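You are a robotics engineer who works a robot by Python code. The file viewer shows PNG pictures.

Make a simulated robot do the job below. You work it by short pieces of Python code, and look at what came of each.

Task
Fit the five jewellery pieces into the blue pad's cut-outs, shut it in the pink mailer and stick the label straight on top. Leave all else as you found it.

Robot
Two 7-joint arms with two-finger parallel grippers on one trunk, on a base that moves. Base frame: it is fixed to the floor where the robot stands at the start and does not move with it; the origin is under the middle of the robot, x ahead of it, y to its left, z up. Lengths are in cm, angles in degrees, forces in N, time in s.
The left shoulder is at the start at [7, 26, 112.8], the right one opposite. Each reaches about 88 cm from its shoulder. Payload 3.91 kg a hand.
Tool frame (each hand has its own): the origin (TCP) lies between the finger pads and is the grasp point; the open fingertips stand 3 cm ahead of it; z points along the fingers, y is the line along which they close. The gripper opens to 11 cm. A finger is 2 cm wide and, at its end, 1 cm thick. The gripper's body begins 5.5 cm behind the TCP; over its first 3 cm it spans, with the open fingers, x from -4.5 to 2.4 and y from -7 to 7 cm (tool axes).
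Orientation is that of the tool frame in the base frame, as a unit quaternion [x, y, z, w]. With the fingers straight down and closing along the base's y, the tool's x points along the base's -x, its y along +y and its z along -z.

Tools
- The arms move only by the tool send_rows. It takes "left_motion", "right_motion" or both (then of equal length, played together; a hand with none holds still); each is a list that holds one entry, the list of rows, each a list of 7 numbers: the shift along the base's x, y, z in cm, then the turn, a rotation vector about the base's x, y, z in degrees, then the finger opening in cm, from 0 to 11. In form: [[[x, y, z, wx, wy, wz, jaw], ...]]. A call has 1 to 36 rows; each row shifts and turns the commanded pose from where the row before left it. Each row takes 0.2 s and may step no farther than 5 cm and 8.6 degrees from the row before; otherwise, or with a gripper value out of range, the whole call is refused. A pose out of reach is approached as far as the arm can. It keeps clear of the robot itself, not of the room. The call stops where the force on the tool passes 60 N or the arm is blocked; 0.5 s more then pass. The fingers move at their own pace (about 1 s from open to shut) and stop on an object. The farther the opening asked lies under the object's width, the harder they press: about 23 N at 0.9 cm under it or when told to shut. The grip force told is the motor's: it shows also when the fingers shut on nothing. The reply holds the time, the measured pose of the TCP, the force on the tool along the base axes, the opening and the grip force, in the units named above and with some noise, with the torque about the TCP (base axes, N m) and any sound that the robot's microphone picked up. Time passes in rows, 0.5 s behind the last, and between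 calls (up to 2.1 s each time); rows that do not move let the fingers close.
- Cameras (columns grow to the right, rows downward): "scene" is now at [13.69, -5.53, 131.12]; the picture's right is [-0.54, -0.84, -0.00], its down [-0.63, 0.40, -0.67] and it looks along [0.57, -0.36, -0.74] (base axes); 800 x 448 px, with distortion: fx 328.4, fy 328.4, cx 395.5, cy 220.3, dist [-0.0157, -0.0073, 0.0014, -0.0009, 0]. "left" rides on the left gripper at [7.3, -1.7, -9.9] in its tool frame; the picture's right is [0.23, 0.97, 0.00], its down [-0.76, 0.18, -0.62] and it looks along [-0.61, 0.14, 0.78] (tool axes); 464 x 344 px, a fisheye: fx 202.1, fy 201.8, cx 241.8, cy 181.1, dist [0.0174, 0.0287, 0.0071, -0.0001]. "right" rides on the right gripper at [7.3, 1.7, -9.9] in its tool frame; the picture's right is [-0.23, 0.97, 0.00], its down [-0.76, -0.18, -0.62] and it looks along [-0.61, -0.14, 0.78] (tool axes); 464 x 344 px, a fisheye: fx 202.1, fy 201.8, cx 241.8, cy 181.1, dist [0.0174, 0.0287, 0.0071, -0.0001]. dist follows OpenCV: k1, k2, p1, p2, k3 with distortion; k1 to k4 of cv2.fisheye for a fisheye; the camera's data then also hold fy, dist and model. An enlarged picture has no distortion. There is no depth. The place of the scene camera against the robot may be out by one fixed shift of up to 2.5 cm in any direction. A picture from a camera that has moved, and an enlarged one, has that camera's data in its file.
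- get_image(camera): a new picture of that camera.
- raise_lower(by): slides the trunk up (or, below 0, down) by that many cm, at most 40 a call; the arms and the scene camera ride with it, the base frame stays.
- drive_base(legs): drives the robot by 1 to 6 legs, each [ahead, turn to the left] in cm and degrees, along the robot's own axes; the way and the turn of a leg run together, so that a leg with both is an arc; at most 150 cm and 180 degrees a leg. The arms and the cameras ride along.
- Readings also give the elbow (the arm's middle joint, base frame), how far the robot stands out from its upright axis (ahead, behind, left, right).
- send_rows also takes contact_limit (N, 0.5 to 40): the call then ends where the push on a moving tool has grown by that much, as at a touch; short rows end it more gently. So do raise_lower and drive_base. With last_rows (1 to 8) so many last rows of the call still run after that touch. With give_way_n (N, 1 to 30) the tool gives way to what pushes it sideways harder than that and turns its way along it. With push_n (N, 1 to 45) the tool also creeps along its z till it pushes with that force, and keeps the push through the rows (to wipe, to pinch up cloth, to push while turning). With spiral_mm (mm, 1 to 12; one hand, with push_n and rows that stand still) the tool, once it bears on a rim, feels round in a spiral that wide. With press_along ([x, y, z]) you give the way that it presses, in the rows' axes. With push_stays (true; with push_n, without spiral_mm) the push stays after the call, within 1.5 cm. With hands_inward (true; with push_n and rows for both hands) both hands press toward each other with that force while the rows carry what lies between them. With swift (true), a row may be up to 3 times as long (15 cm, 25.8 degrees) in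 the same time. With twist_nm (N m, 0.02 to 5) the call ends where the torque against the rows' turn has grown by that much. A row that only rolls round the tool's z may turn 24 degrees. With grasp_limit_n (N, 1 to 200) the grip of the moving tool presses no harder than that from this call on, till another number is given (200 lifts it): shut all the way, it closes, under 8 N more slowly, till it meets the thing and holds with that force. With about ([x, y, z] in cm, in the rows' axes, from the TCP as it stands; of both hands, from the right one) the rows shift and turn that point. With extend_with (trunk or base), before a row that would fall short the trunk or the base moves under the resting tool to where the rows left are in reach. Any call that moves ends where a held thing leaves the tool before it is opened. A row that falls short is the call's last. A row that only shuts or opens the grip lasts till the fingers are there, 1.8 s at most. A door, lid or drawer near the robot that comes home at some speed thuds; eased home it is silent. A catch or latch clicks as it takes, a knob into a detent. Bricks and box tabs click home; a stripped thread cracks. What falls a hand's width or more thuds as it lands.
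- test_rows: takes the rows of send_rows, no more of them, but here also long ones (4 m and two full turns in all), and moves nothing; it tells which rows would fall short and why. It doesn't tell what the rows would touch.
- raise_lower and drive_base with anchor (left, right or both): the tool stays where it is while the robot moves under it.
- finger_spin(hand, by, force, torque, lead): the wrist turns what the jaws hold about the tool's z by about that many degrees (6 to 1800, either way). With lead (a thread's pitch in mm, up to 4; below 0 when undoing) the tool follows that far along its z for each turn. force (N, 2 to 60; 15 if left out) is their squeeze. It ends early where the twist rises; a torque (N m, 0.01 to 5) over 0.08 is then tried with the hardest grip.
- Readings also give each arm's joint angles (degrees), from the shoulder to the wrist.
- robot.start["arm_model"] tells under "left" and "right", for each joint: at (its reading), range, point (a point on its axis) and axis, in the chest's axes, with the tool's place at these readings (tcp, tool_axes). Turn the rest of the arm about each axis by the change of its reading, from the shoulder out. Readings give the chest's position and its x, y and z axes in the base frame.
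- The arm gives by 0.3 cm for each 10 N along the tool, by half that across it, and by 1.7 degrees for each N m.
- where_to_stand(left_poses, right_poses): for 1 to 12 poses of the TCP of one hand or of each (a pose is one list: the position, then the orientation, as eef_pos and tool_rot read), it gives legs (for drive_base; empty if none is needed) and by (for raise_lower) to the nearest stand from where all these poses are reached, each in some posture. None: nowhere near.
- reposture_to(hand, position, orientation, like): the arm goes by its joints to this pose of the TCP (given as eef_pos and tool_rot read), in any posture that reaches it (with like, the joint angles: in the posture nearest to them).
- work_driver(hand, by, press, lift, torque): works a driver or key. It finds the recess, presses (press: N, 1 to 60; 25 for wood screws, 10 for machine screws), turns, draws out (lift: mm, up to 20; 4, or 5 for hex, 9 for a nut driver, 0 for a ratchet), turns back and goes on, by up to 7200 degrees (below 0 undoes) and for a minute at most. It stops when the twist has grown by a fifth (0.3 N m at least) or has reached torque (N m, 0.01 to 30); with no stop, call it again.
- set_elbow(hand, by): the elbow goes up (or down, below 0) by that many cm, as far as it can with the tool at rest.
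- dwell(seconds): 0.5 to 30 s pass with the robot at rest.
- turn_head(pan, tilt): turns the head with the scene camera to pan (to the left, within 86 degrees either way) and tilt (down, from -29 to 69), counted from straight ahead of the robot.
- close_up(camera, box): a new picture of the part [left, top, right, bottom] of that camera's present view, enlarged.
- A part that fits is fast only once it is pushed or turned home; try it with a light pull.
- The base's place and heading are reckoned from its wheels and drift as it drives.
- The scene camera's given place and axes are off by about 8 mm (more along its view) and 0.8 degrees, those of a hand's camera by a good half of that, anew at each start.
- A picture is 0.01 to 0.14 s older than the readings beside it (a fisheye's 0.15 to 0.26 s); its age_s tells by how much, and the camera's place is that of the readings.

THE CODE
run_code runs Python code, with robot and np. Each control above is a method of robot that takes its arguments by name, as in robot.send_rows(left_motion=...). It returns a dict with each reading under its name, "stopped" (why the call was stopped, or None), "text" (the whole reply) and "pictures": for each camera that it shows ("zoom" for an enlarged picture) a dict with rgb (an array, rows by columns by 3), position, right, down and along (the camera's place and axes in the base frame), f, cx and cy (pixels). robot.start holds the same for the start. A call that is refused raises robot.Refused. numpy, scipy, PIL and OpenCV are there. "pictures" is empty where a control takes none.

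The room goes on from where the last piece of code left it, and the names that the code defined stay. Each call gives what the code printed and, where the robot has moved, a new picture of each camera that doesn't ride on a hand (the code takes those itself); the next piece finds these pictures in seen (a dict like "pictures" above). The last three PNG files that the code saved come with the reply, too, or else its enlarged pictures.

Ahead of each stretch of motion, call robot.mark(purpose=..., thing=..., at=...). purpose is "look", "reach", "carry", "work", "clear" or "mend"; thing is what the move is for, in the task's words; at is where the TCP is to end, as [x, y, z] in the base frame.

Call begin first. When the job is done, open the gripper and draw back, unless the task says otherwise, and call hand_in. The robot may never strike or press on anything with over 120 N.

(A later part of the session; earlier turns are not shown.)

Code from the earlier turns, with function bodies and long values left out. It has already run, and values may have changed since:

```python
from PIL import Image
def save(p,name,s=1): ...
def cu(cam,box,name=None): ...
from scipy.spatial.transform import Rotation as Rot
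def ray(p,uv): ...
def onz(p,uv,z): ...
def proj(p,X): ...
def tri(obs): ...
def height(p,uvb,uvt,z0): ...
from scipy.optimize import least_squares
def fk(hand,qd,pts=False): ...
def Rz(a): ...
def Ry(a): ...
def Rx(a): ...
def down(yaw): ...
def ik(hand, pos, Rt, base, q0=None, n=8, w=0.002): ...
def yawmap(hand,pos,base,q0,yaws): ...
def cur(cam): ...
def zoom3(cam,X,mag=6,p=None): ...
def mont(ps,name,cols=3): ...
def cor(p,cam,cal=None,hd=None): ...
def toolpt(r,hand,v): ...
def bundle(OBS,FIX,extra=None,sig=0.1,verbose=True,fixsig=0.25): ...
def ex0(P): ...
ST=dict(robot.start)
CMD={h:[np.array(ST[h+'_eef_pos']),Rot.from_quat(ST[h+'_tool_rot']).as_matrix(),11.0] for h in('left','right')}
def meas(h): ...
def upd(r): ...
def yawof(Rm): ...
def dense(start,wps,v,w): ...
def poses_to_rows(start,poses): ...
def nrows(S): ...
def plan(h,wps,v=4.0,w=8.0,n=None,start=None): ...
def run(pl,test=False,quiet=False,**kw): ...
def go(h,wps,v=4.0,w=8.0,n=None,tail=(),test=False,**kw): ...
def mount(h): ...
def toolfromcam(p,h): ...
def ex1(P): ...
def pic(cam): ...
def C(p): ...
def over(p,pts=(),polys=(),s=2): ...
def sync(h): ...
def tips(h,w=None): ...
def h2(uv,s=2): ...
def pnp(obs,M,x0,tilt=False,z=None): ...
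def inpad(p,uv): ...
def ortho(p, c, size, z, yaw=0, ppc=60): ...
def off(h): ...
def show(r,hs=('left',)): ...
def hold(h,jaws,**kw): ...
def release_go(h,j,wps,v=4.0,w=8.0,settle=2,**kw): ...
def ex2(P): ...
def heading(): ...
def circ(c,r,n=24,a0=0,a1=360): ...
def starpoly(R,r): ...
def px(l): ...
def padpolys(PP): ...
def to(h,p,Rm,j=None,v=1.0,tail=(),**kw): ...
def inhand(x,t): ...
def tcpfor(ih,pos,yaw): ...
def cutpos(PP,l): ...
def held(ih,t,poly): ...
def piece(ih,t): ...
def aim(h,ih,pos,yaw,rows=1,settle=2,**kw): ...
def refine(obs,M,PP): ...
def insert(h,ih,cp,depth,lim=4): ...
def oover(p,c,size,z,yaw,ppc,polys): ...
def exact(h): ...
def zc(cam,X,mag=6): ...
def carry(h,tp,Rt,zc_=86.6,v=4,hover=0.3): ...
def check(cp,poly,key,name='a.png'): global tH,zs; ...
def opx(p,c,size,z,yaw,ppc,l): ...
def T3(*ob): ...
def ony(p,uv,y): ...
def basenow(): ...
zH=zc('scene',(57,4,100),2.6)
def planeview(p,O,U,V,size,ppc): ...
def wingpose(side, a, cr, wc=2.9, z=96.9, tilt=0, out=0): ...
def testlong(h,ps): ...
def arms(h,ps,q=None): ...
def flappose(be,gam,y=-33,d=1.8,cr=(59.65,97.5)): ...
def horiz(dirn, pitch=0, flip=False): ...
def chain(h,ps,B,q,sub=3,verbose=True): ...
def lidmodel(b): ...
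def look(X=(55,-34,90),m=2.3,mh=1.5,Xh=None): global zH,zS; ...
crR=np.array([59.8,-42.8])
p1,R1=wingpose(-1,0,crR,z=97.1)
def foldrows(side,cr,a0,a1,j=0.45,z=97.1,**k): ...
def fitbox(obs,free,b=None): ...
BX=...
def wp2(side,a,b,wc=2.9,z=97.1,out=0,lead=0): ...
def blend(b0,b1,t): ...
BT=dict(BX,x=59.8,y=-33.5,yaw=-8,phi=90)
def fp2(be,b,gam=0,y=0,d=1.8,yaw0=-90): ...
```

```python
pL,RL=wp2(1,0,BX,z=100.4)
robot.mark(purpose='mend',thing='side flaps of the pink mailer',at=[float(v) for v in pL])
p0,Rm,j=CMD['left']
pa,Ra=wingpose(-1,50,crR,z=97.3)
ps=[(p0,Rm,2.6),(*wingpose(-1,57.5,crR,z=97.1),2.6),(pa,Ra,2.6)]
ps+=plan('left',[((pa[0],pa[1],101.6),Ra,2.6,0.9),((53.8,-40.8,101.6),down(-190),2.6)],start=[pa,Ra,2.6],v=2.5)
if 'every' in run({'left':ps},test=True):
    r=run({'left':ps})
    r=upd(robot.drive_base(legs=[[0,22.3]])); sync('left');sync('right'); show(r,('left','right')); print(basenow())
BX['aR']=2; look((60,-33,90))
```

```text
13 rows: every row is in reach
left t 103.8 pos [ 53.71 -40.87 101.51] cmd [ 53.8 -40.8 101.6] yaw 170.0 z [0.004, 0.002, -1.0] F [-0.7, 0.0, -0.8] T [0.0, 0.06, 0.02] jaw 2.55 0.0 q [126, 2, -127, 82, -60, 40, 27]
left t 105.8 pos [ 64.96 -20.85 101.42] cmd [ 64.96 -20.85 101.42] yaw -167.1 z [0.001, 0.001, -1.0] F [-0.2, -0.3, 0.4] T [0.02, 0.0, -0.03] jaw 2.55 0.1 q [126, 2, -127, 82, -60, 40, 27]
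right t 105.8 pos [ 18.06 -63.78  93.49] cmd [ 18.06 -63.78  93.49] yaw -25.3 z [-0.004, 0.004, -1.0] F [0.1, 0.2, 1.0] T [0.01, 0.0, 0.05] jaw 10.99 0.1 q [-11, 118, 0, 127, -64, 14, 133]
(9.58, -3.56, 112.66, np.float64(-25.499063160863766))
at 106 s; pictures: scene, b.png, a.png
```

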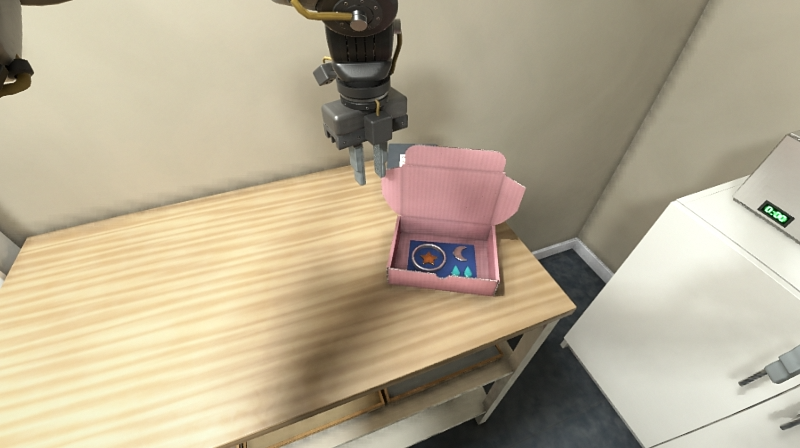

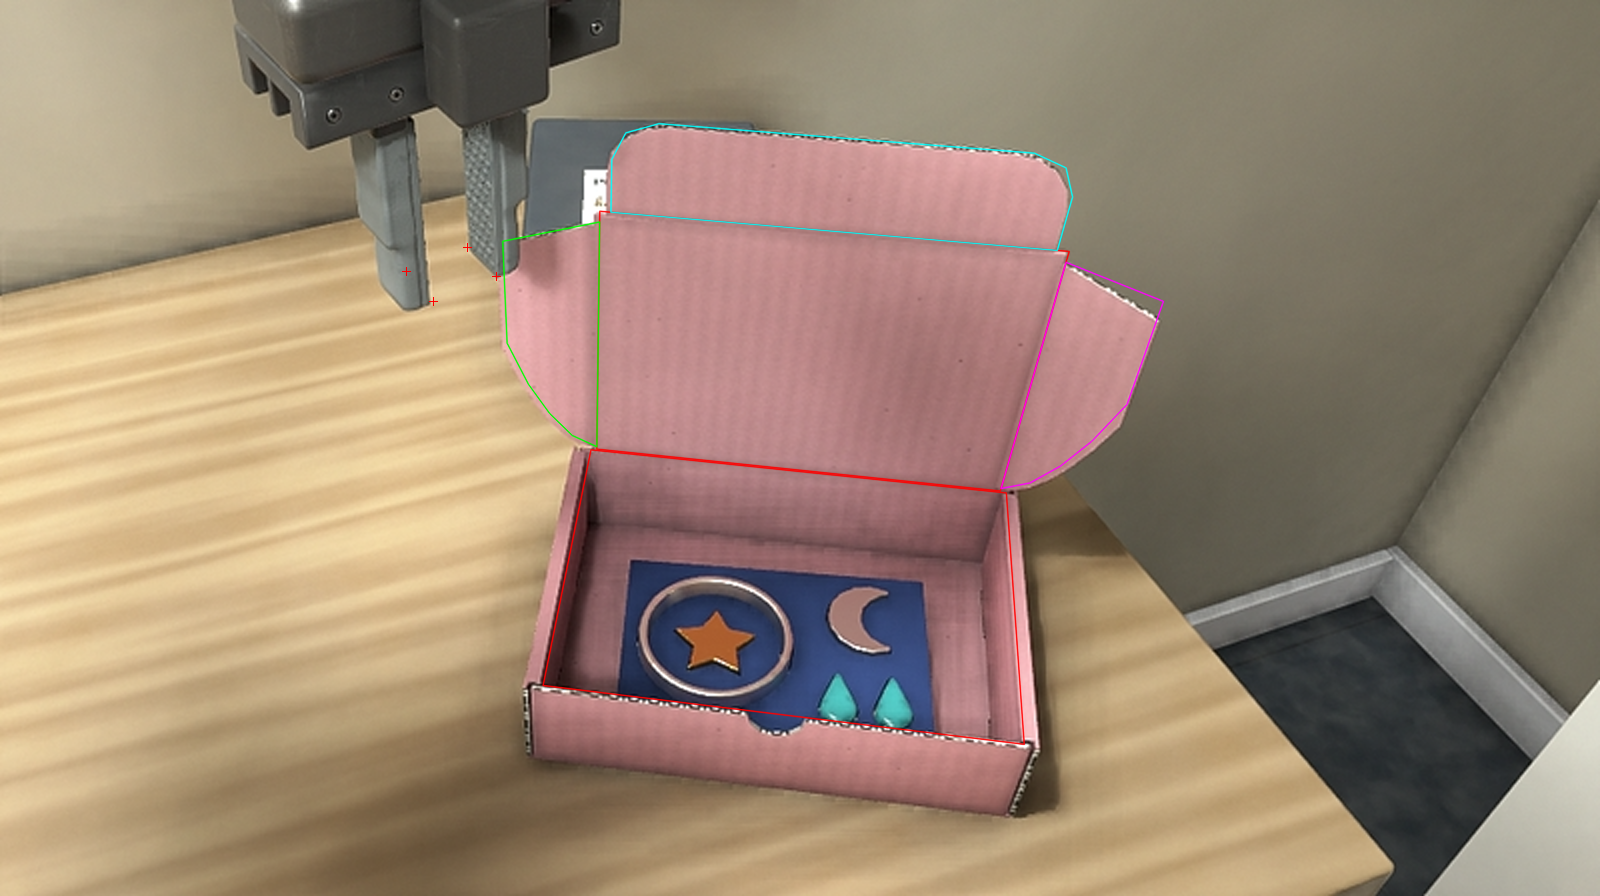

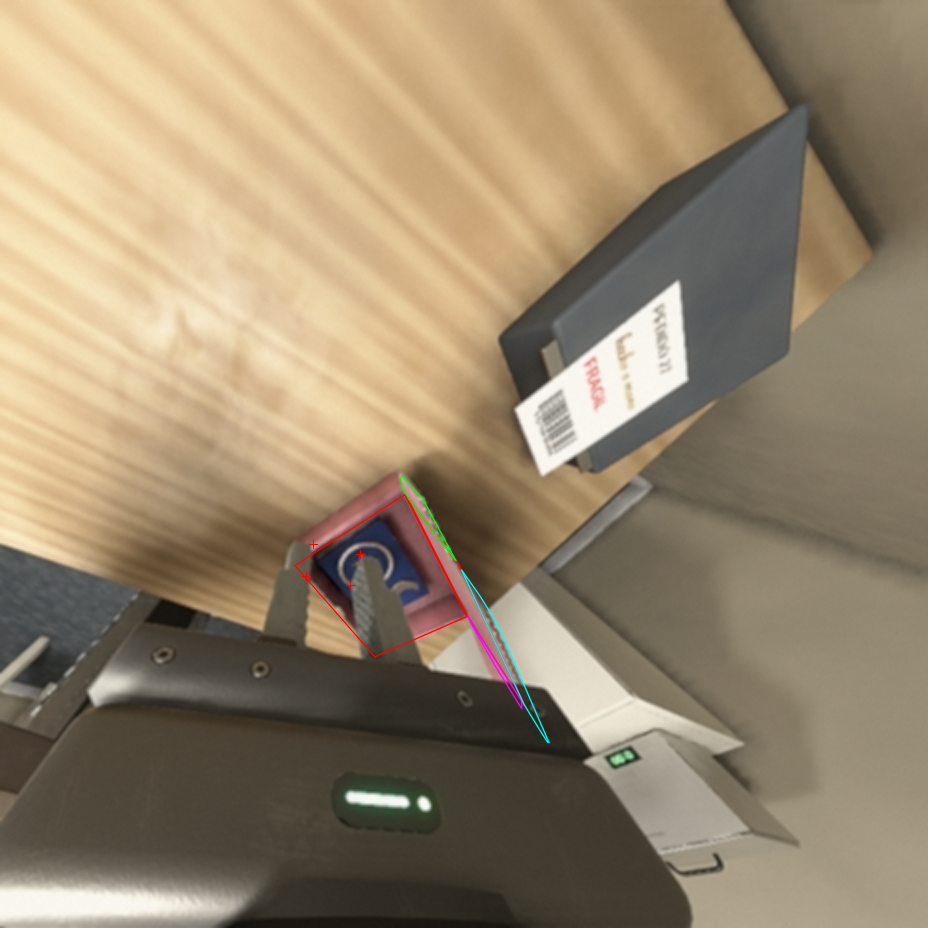

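```python
BX['aR']=20
BX=fitbox([(zS,(600,213),'lid',1),(zS,(1067,252),'lid',2),(zS,(542,686),'rim',0),(zS,(589,451),'rim',1),(zS,(1005,493),'rim',2),(zS,(1022,742),'rim',3),(zS,(1158,321),'aR',5),(zS,(1121,426),'aR',4),(zS,(503,346),'aL',4)],['x','y','yaw','phi','aL','aR'])
pR,RR=wp2(-1,BX['aR'],BX,z=100.4); print(pR,yawof(RR))
B=basenow(); pV=np.array([44,-54,103.]); RV=down(-125)
e,q=ik('right',pV,RV,B,q0=[135,30,-130,105,-62,30,-100],n=1); print(e,q.round(0))
q0=np.array(ST['right_joint angles'])
for t in np.linspace(0,1,7):
    T,A,P=fk('right',q0*(1-t)+q*t,True); print((Rz(B[3])@T+B[:3]).round(0),(Rz(B[3])@P[3]+B[:3]).round(0))
robot.mark(purpose='reach',thing='right side flap of the pink mailer',at=[float(v) for v in pR-[0,0,3.3]])
try:
    r=upd(robot.reposture_to(hand='right',position=pV.tolist(),orientation=Rot.from_matrix(RV).as_quat().tolist(),like=[float(v) for v in q])); sync('right'); show(r,('left','right')); print(basenow())
except robot.Refused as ex: print('refused',ex)
```

```text
{'x': 63.49, 'y': -35.19, 'z': 84.78, 'yaw': -28.59, 'phi': 90.25, 'aL': 2.89, 'aR': 21.73, 'aF': 1} [0.11 0.02 0.01 0.04 0.04 0.08 0.05 0.04 0.06]
[ 57.1  -44.78 100.4 ] -140.32
0.00018840775867535718 [ 135.   31. -135.  101.  -65.   33. -108.]
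[ 18. -64.  94.] [ -4. -63. 129.]
[ 17. -63.  89.] [-10. -64. 121.]
[ 23. -58.  85.] [ -8. -66. 112.]
[ 31. -52.  85.] [  0. -67. 108.]
[ 38. -48.  88.] [ 11. -67. 111.]
[ 42. -48.  93.] [ 18. -64. 122.]
[ 44. -54. 103.] [ 20. -57. 135.]
left t 111.0 pos [ 64.94 -20.88 101.45] cmd [ 64.96 -20.85 101.42] yaw -167.1 z [0.002, 0.002, -1.0] F [-0.5, -0.3, 0.0] T [0.01, 0.01, -0.02] jaw 2.55 0.1 q [126, 2, -127, 82, -60, 40, 27]
right t 111.0 pos [ 44.08 -54.05 102.9 ] cmd [ 44.08 -54.05 102.9 ] yaw -125.3 z [0.002, -0.002, -1.0] F [-0.2, 0.5, -0.3] T [0.04, 0.0, 0.0] jaw 10.99 0.1 q [134, 32, -133, 101, -67, 33, -108]
(9.55, -3.57, 112.63, np.float64(-25.511872613474623))
at 111 s; pictures: scene
```

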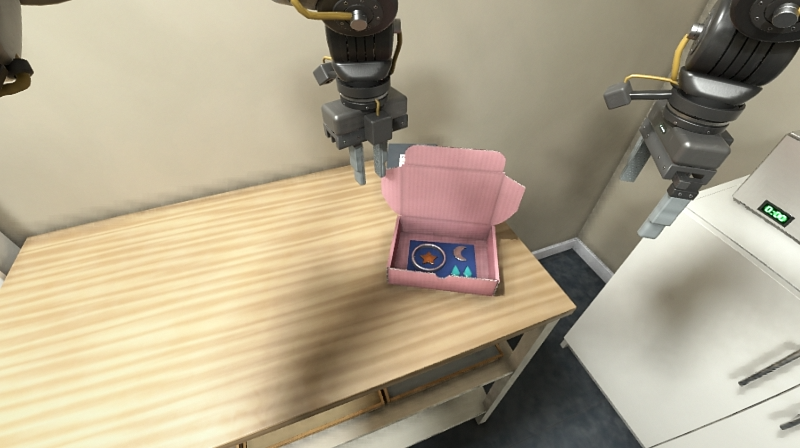

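```python
def go2(wl,wr,v=4,w=8,tail=0,test=False,**kw):
    n=max(len(plan('left',wl,v,w)),len(plan('right',wr,v,w)))
    pl_={'left':plan('left',wl,v,w,n),'right':plan('right',wr,v,w,n)}
    for h in pl_: pl_[h]+=[pl_[h][-1]]*tail
    return run(pl_,test,**kw)
BM=dict(BX); BM['x']+=.08; BM['y']-=.04   # mid-plane of the board
BT=dict(BM,x=59.5,y=-34.0,yaw=0.0,phi=90)
pL,RL=wp2(1,3,BM,z=100.4); pR,RR=wp2(-1,22,BM,z=100.4)
def foldboth(t0,t1,aend=112):
    n=int(np.ceil((aend-3+28.6)*(t1-t0)/8.2)); ts=np.linspace(t0,t1,n+1)[1:]
    return {'left':[(*wp2(1,3+(aend-3)*t,blend(BM,BT,t)),0) for t in ts],'right':[(*wp2(-1,22+(aend-22)*t,blend(BM,BT,t)),0) for t in ts]}
fb=foldboth(0,1,125)
ok=run({'left':[(pL,RL,2.4)]+fb['left'],'right':[(pR,RR,2.4)]+fb['right']},test=True)
if 'every' in ok:
    robot.mark(purpose='reach',thing='side flaps of the pink mailer',at=[float(v) for v in pL-[0,0,3.3]])
    r=go2([(pL,RL,2.4)],[(pR,RR,2.4)],tail=2)
def look2(X=(57,-34,90),m=2.3):
    global zS,zH,zHR
    zS=zc('scene',X,m); Image.fromarray(over(zS,tips('left')+tips('right'),list(lidmodel(BX).values()))).save('b.png'); ims=[]
    for h in('left','right'):
        t,Rt=exact(h); z_=zc(h,t+Rt@[1.5,0,4],2.6); ims.append(over(z_,tips(h),list(lidmodel(BX).values()),s=1.5))
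        if h=='left': zH=z_
        else: zHR=z_
    mont(ims,'a.png',2)
look2((60,-33,92))
```

```text
20 rows: every row is in reach
left t 115.5 pos [ 68.88 -25.   100.58] cmd [ 69.07 -24.93 100.4 ] yaw 64.4 z [-0.002, 0.001, -1.0] F [-0.3, 0.0, 0.1] T [0.0, -0.01, 0.01] jaw 2.55 0.3 q [121, -7, -135, 61, -60, 49, -111]
right t 115.5 pos [ 57.11 -44.78 100.36] cmd [ 57.17 -44.81 100.4 ] yaw -140.1 z [-0.001, 0.003, -1.0] F [-0.2, 0.2, 0.3] T [-0.02, -0.01, 0.01] jaw 2.59 0.0 q [122, 11, -126, 77, -68, 37, -92]
a.png tile 700 700
at 116 s; pictures: scene, b.png, a.png
```

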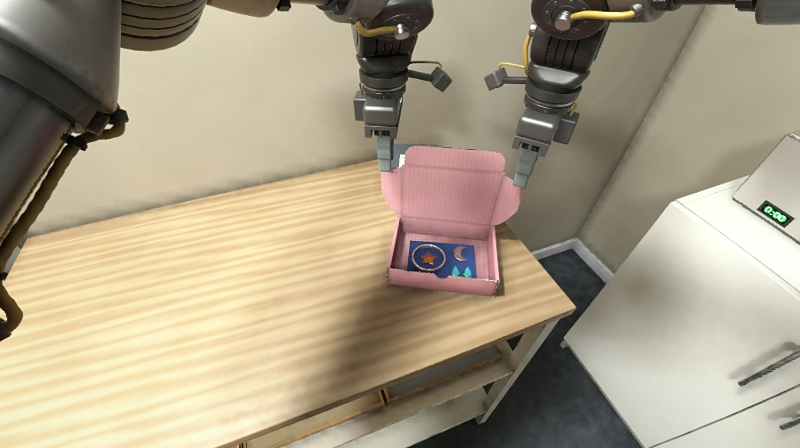

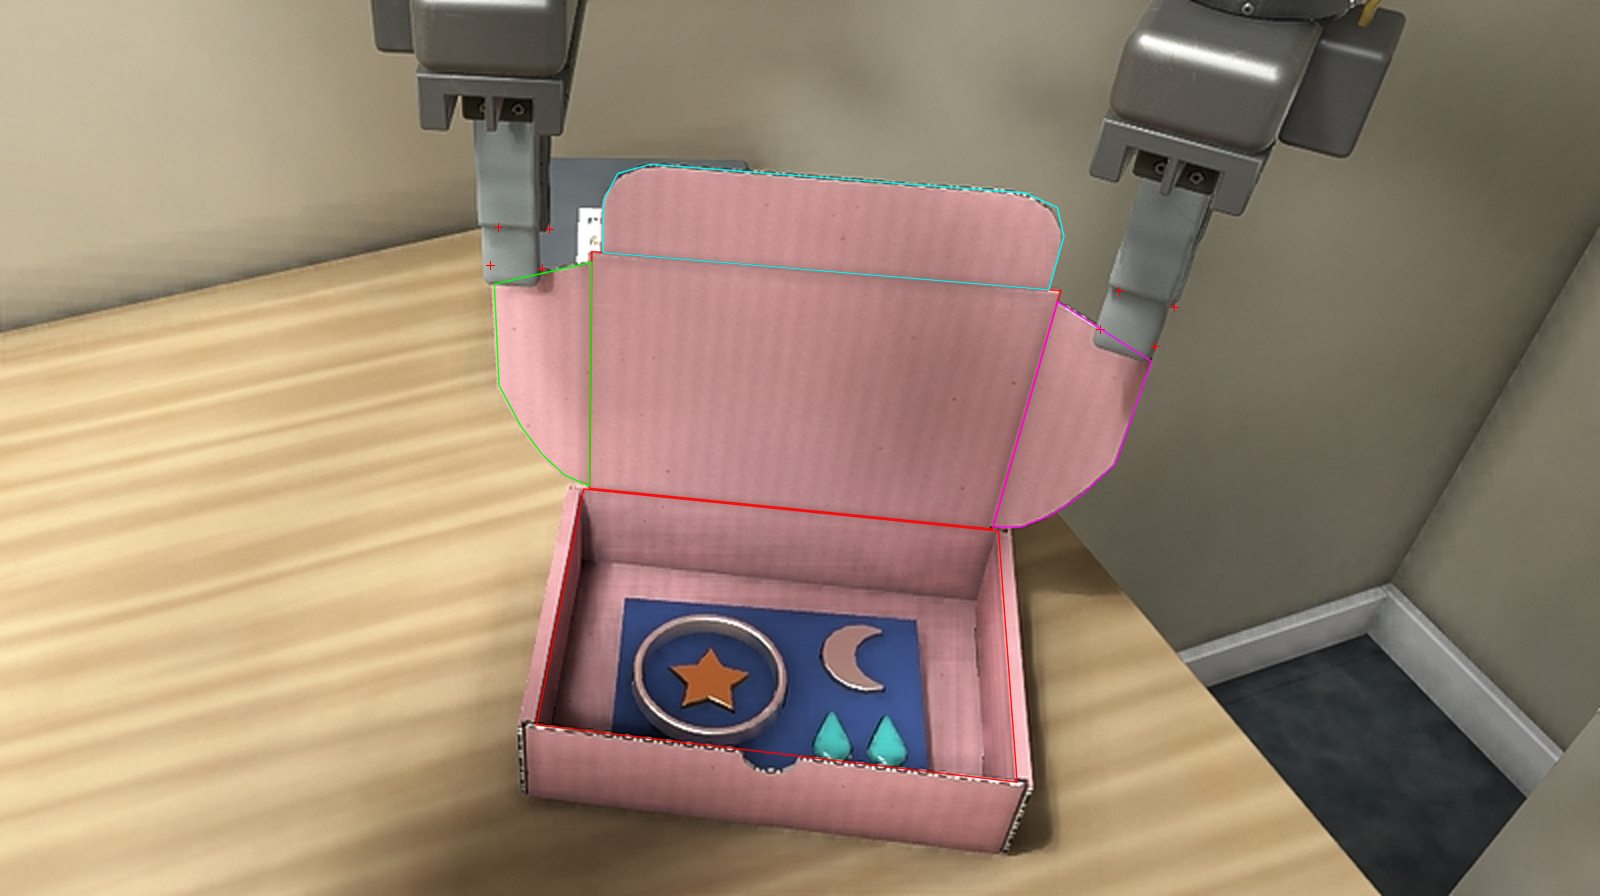

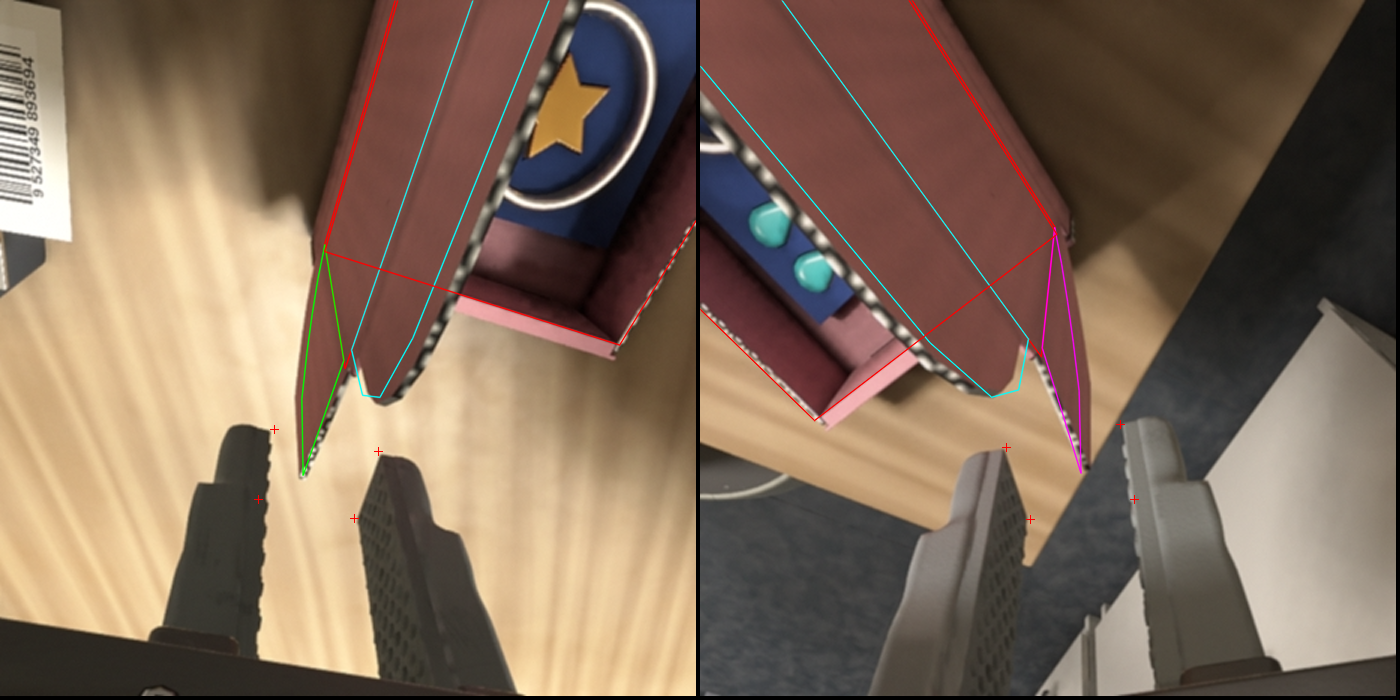

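```python
pL,RL=wp2(1,3,BM); pR,RR=wp2(-1,22,BM)
pl_={'left':plan('left',[(pL,RL,2.0)],1.5,8,4)+[(pL,RL,0)],'right':plan('right',[(pR,RR,2.0)],1.5,8,4)+[(pR,RR,0)]}
r=run(pl_,grasp_limit_n=8)
robot.mark(purpose='work',thing='side flaps of the pink mailer',at=[float(v) for v in wp2(1,112,BT)[0]])
r=run(foldboth(0,1,112),contact_limit=15)
BX=dict(BT,aL=112,aR=112); BX['x']-=.09; look2()
```

```text
left t 119.1 pos [ 68.94 -24.94  97.28] cmd [ 69.07 -24.93  97.1 ] yaw 64.5 z [0.001, 0.0, -1.0] F [0.5, 0.6, 0.7] T [0.05, 0.02, -0.02] jaw 0.13 6.9 q [118, -6, -134, 63, -59, 44, -109]
right t 119.1 pos [ 57.13 -44.84  97.06] cmd [ 57.17 -44.81  97.1 ] yaw -140.1 z [-0.001, 0.004, -1.0] F [-0.2, -0.6, -0.2] T [-0.07, 0.01, -0.01] jaw 0.13 12.9 q [118, 11, -126, 78, -66, 33, -90]
left t 124.8 pos [ 56.69 -26.34  97.18] cmd [ 56.81 -26.31  97.1 ] yaw -158.3 z [0.001, 0.001, -1.0] F [0.4, -0.5, 1.6] T [0.0, -0.09, -0.05] jaw 0.15 6.9 q [118, -3, -113, 85, -68, 30, 46]
right t 124.8 pos [ 56.78 -41.76  97.06] cmd [ 56.81 -41.69  97.1 ] yaw 158.5 z [0.004, -0.004, -1.0] F [-0.1, 1.1, 0.5] T [0.05, 0.09, 0.08] jaw 0.13 13.1 q [116, 11, -118, 81, -71, 28, -26]
a.png tile 700 700
at 125 s; pictures: scene, b.png, a.png
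```

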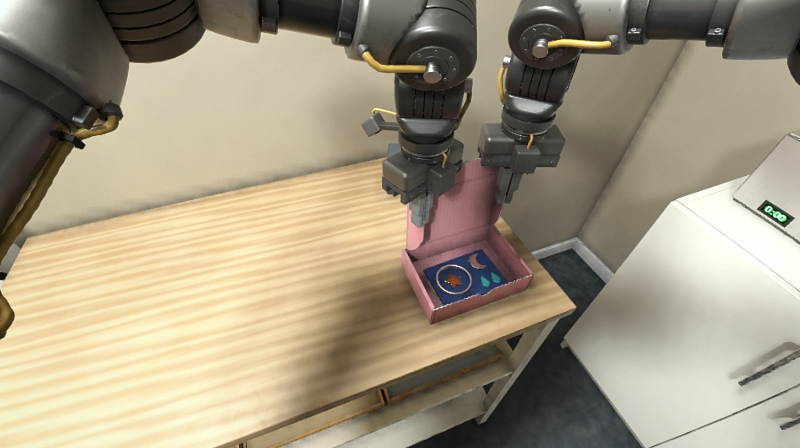

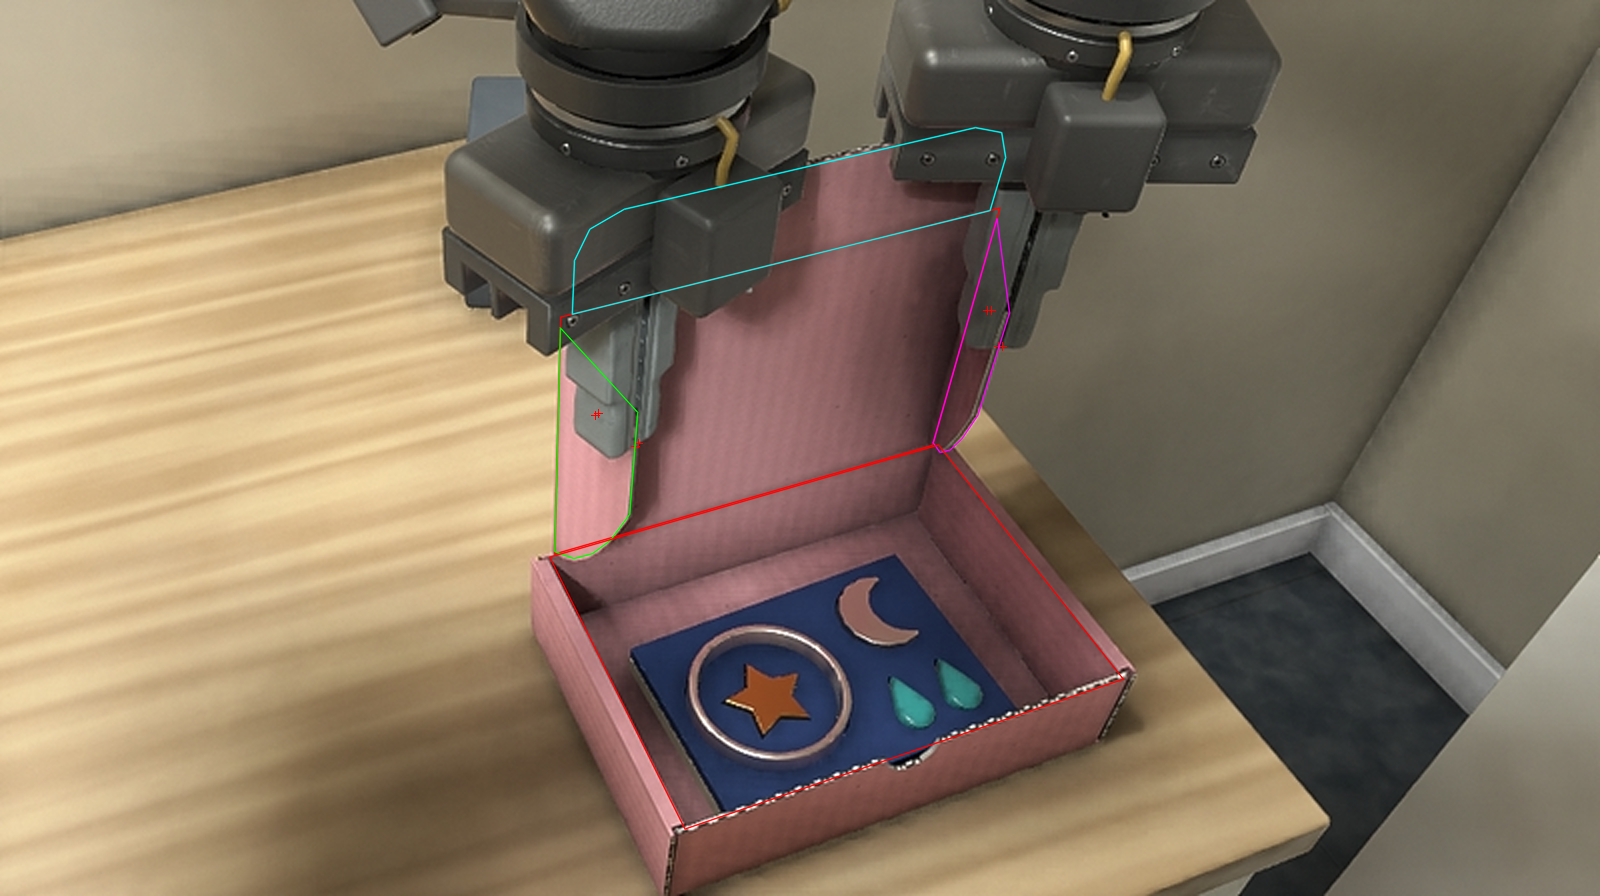

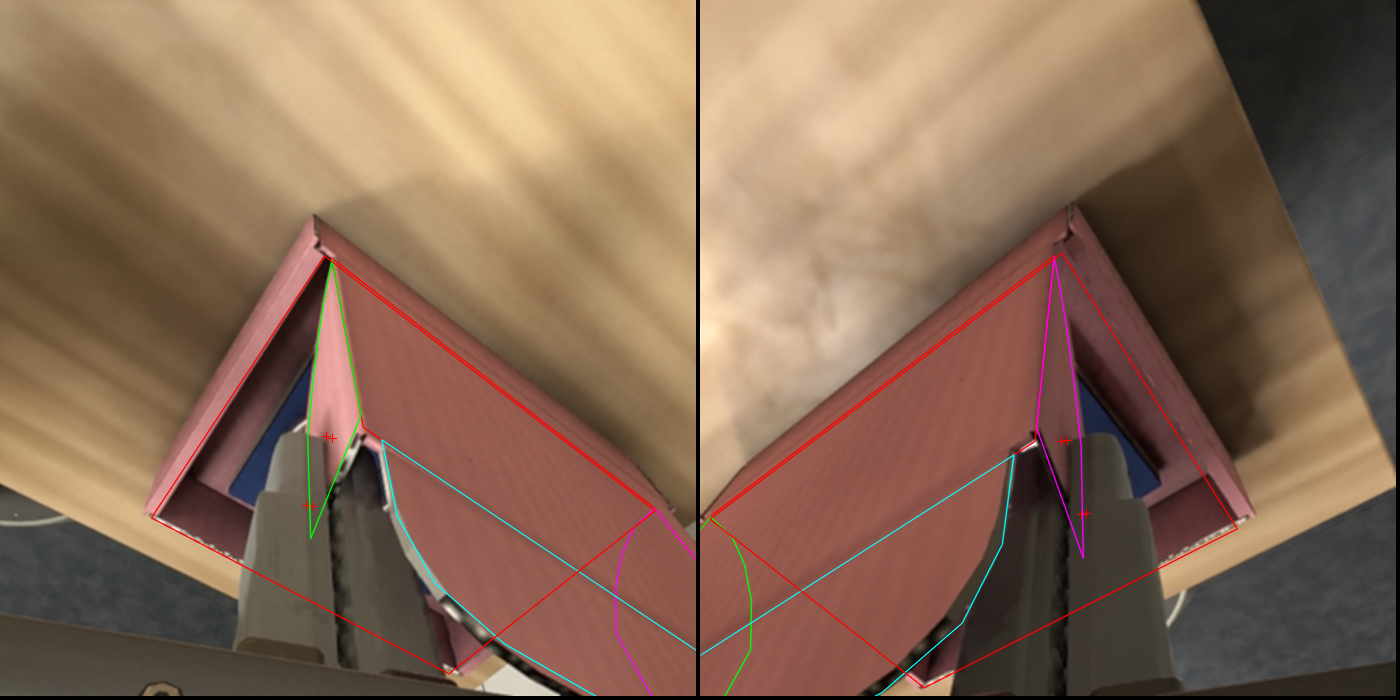

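```python
robot.mark(purpose='clear',thing='side flaps of the pink mailer',at=[56.8,-26,101])
a1=wp2(1,112,BT,out=0.5); a2=wp2(-1,112,BT,out=0.5)
r=run({'left':[(*CMD['left'][:2],2.2),(*a1,2.2),(*a1,2.2)],'right':[(*CMD['right'][:2],2.2),(*a2,2.2),(*a2,2.2)]})
BX.update(aL=100,aR=100); look2()
```

```text
left t 126.2 pos [ 56.5  -25.86  97.19] cmd [ 56.62 -25.84  97.1 ] yaw -158.3 z [0.001, 0.001, -1.0] F [-0.6, 0.9, -0.1] T [-0.02, 0.0, 0.02] jaw 2.16 0.1 q [118, -3, -112, 86, -68, 29, 46]
right t 126.2 pos [ 56.42 -42.17  97.11] cmd [ 56.62 -42.16  97.1 ] yaw 158.4 z [0.002, -0.003, -1.0] F [0.1, -0.8, -0.9] T [0.01, 0.0, -0.01] jaw 2.22 0.5 q [116, 12, -118, 81, -72, 28, -26]
a.png tile 700 700
at 126 s; pictures: scene, b.png, a.png
```

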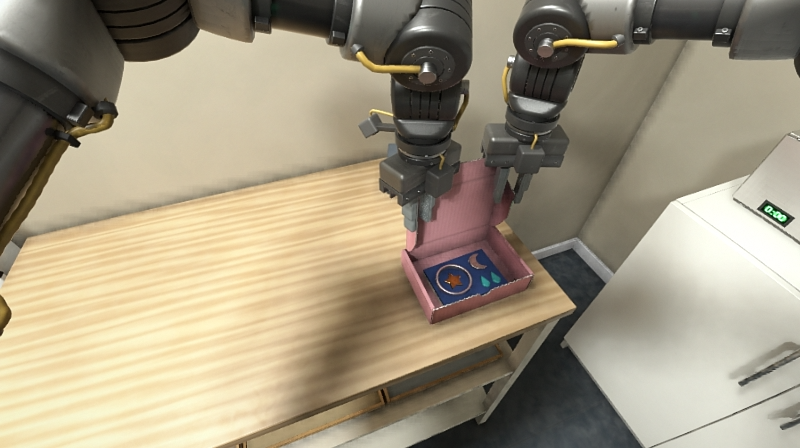

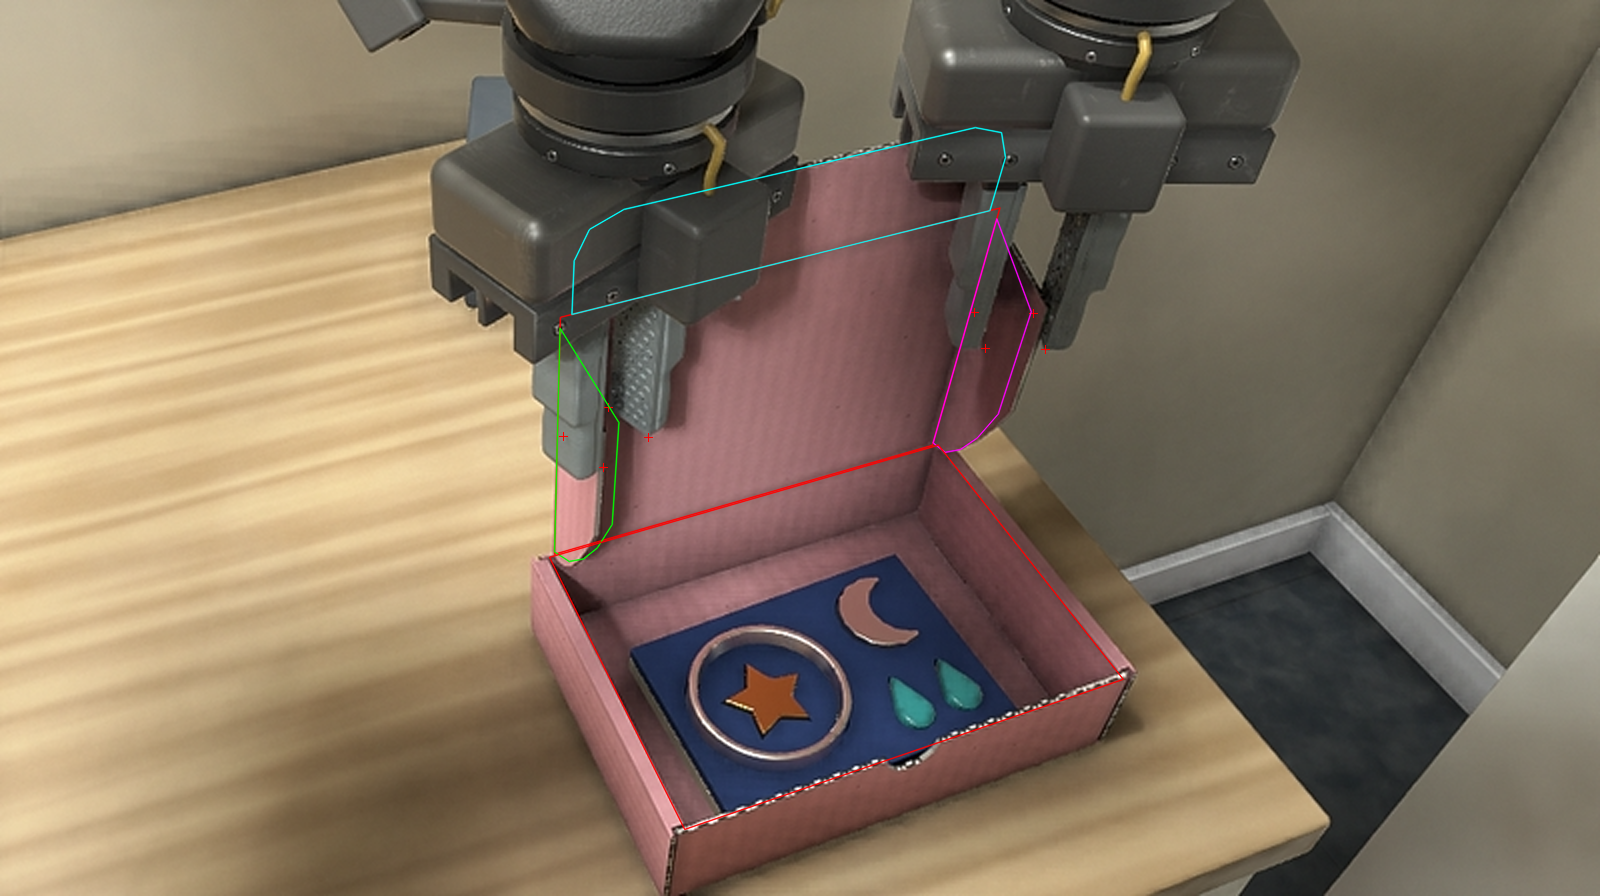

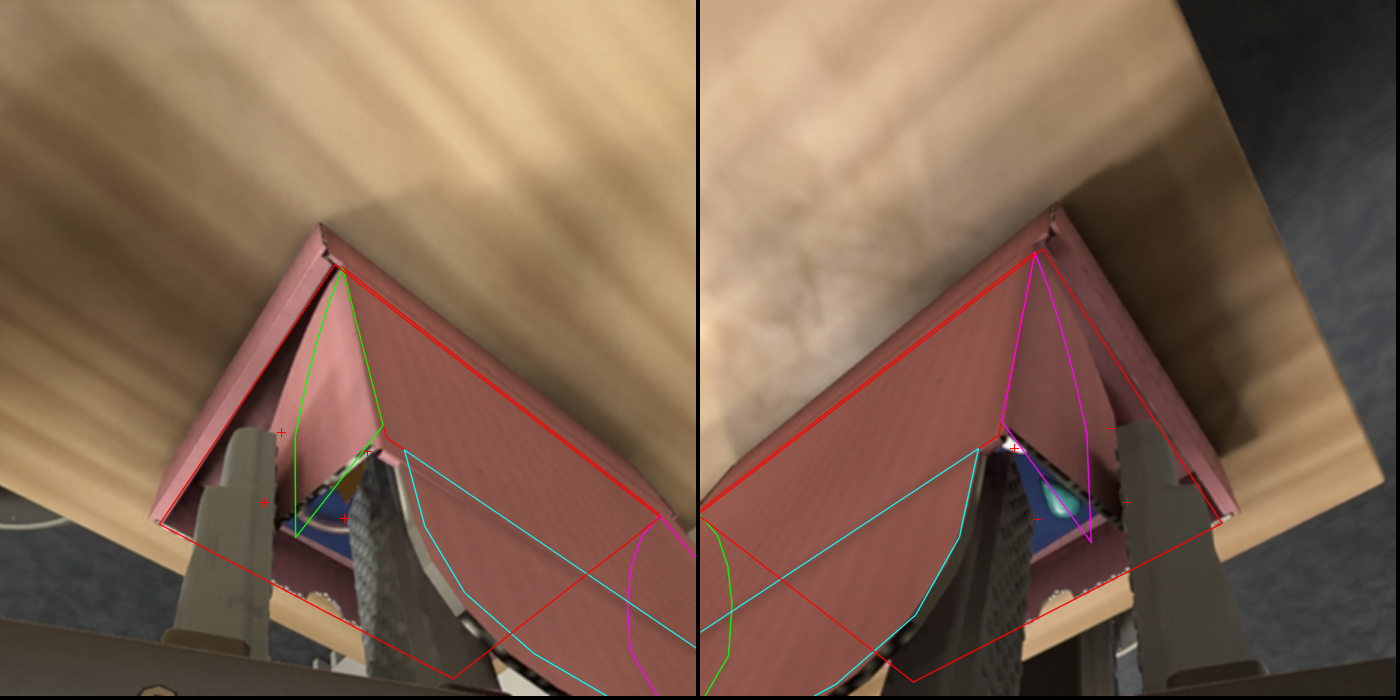

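```python
r=upd(robot.dwell(seconds=1.0)); show(r,('left','right'))
```

```text
left t 127.2 pos [ 56.52 -25.85  97.21] cmd [ 56.62 -25.84  97.1 ] yaw -158.3 z [0.001, 0.001, -1.0] F [-0.1, 0.9, -0.1] T [-0.04, 0.01, -0.01] jaw 2.17 0.1 q [118, -3, -113, 86, -68, 29, 46]
right t 127.2 pos [ 56.43 -42.16  97.12] cmd [ 56.62 -42.16  97.1 ] yaw 158.4 z [0.002, -0.003, -1.0] F [-0.4, -1.1, -0.3] T [-0.03, -0.02, 0.02] jaw 2.23 0.4 q [116, 12, -118, 81, -72, 28, -26]
at 127 s; pictures: scene
```

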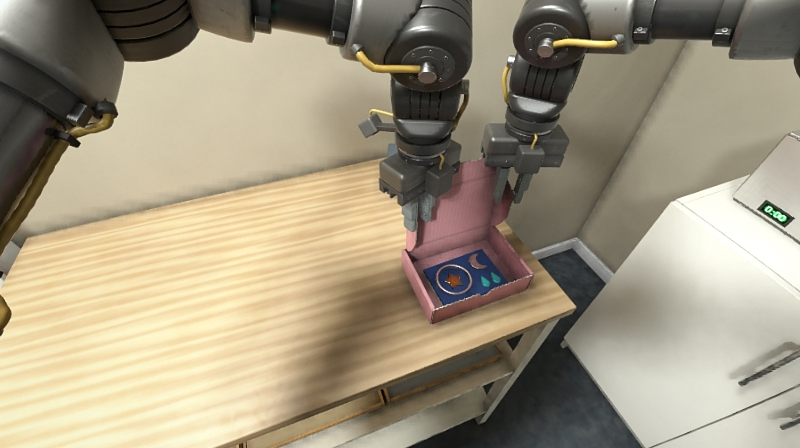

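```python
def both(seq): return {'left':[(*wp2(1,a,BT,wc=wc,out=o),j) for a,o,j,wc in seq],'right':[(*wp2(-1,a,BT,wc=wc,out=o),j) for a,o,j,wc in seq]}
seq=[(112,.25,0.5,3.0),(113,0,0.3,3.15),(113,0,0,3.15)]+[(a,0,0,3.15) for a in(120,127,133,138,140,140,140,140)]
ok=run(both(seq),test=True)
if 'every' in ok:
    robot.mark(purpose='work',thing='side flaps of the pink mailer',at=[float(v) for v in wp2(1,140,BT)[0]])
    r=run(both(seq),contact_limit=10)
    BX.update(aL=140,aR=140); look2()
```

```text
11 rows: every row is in reach
left t 130.4 pos [ 57.45 -27.69  97.17] cmd [ 57.48 -27.63  97.1 ] yaw -130.2 z [-0.002, -0.004, -1.0] F [1.0, -4.0, 0.2] T [0.01, -0.02, -0.09] jaw 0.18 7.3 q [116, -5, -112, 79, -70, 30, 70]
right t 130.4 pos [ 57.31 -40.21  97.13] cmd [ 57.48 -40.37  97.1 ] yaw 130.5 z [0.001, -0.002, -1.0] F [0.0, 3.7, 0.6] T [-0.06, -0.03, 0.12] jaw 0.14 12.0 q [116, 10, -117, 80, -72, 28, 3]
a.png tile 700 700
at 130 s; pictures: scene, b.png, a.png
```

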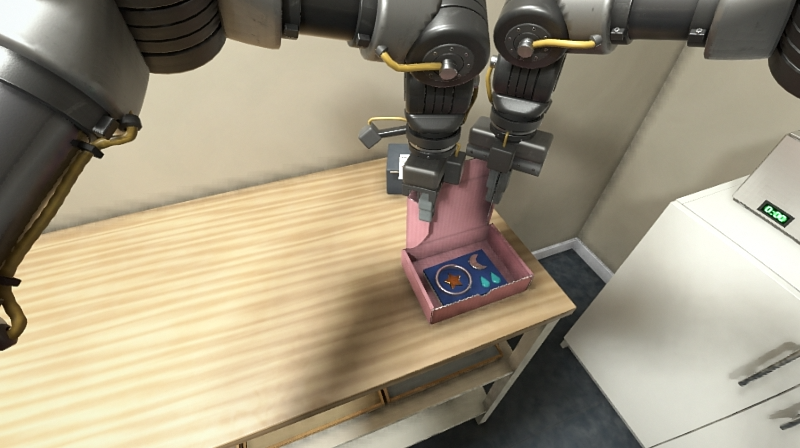

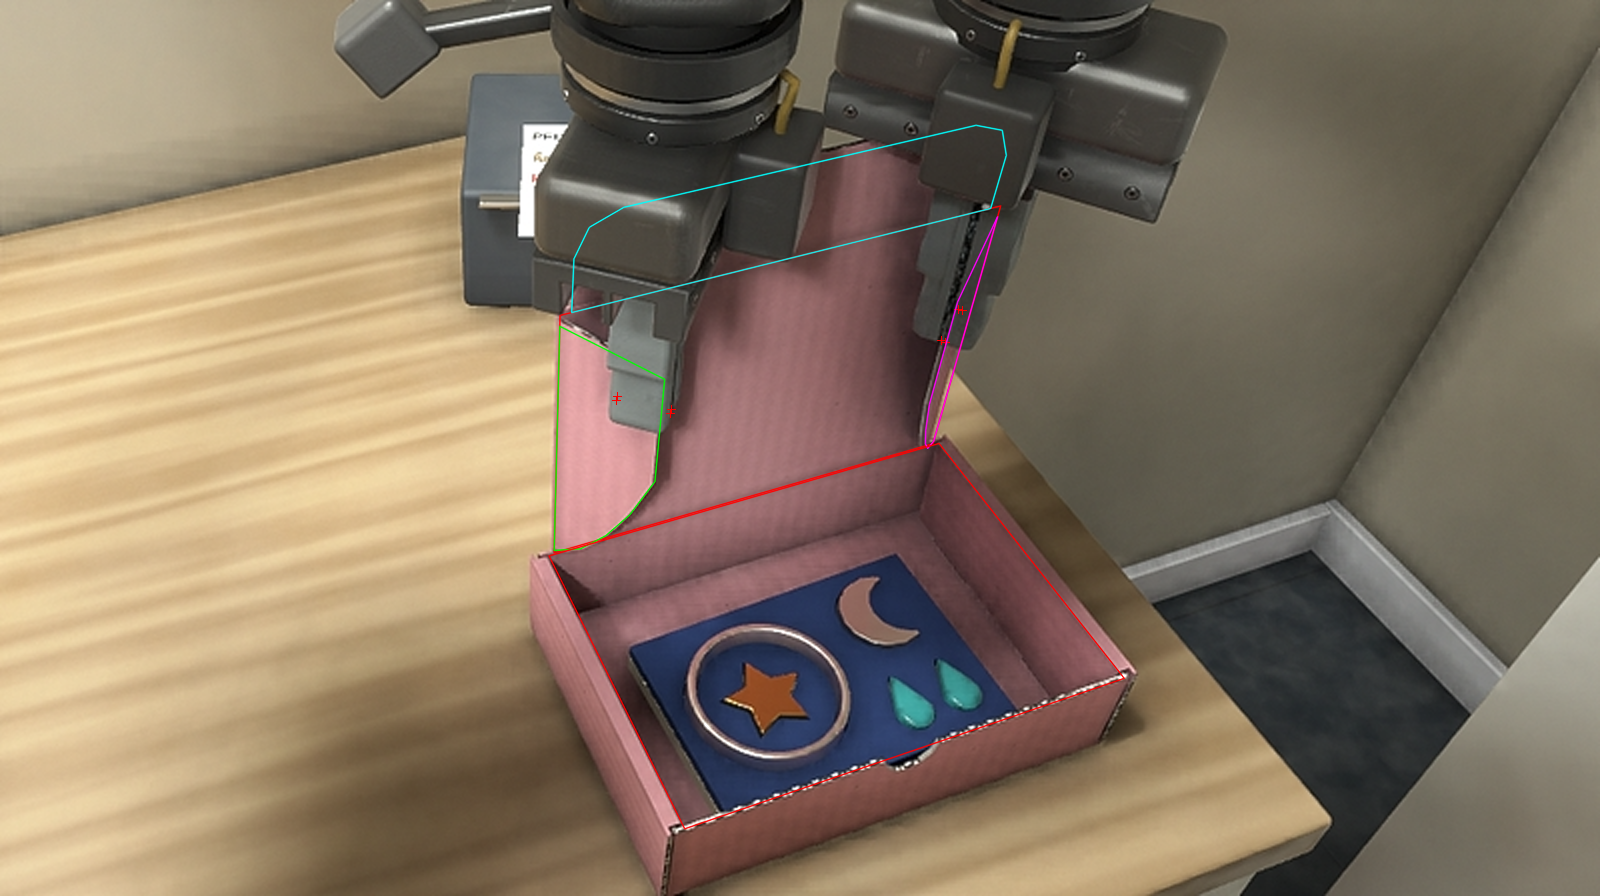

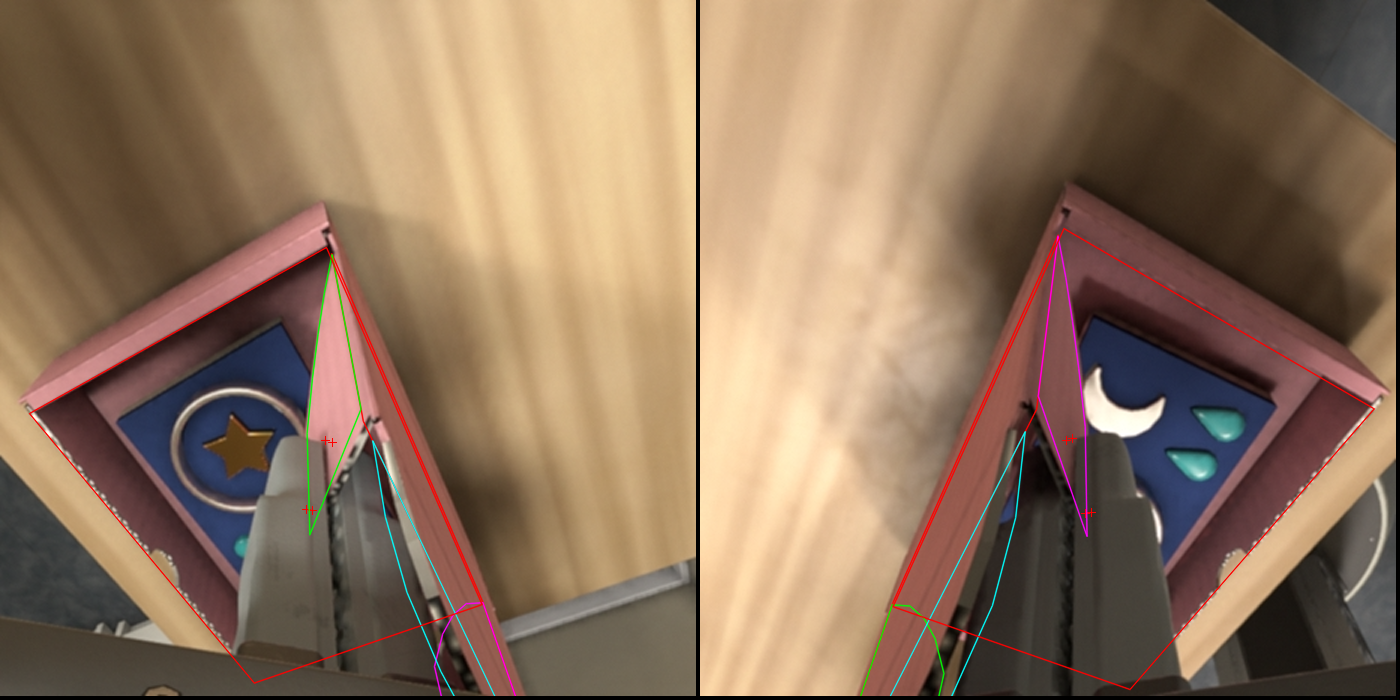

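```python
robot.mark(purpose='clear',thing='side flaps of the pink mailer',at=[56.4,-25.2,97.1])
seq=[(133,0.1,0.6,3.15),(125,.2,1.3,3.15),(117,.4,1.8,3.1),(109,.5,2.4,3.0),(101,.6,2.8,3.0),(93,.6,3.0,2.9),(90,.5,3.0,2.9)]+[(90,.5,3.0,2.9)]*3
r=run(both(seq))
BX.update(aL=85,aR=85); look2()
```

```text
left t 132.5 pos [ 56.59 -24.68  97.27] cmd [ 56.6  -24.72  97.1 ] yaw 179.9 z [0.005, 0.001, -1.0] F [0.2, 0.6, -0.1] T [0.03, -0.02, 0.02] jaw 3.09 0.0 q [122, -2, -118, 91, -61, 31, 28]
right t 132.5 pos [ 56.57 -43.32  97.06] cmd [ 56.6  -43.28  97.1 ] yaw -179.7 z [0.002, -0.001, -1.0] F [-0.5, -0.1, 0.4] T [0.02, -0.02, 0.02] jaw 2.83 0.1 q [119, 11, -126, 82, -64, 32, -47]
a.png tile 700 700
at 133 s; pictures: scene, b.png, a.png
```

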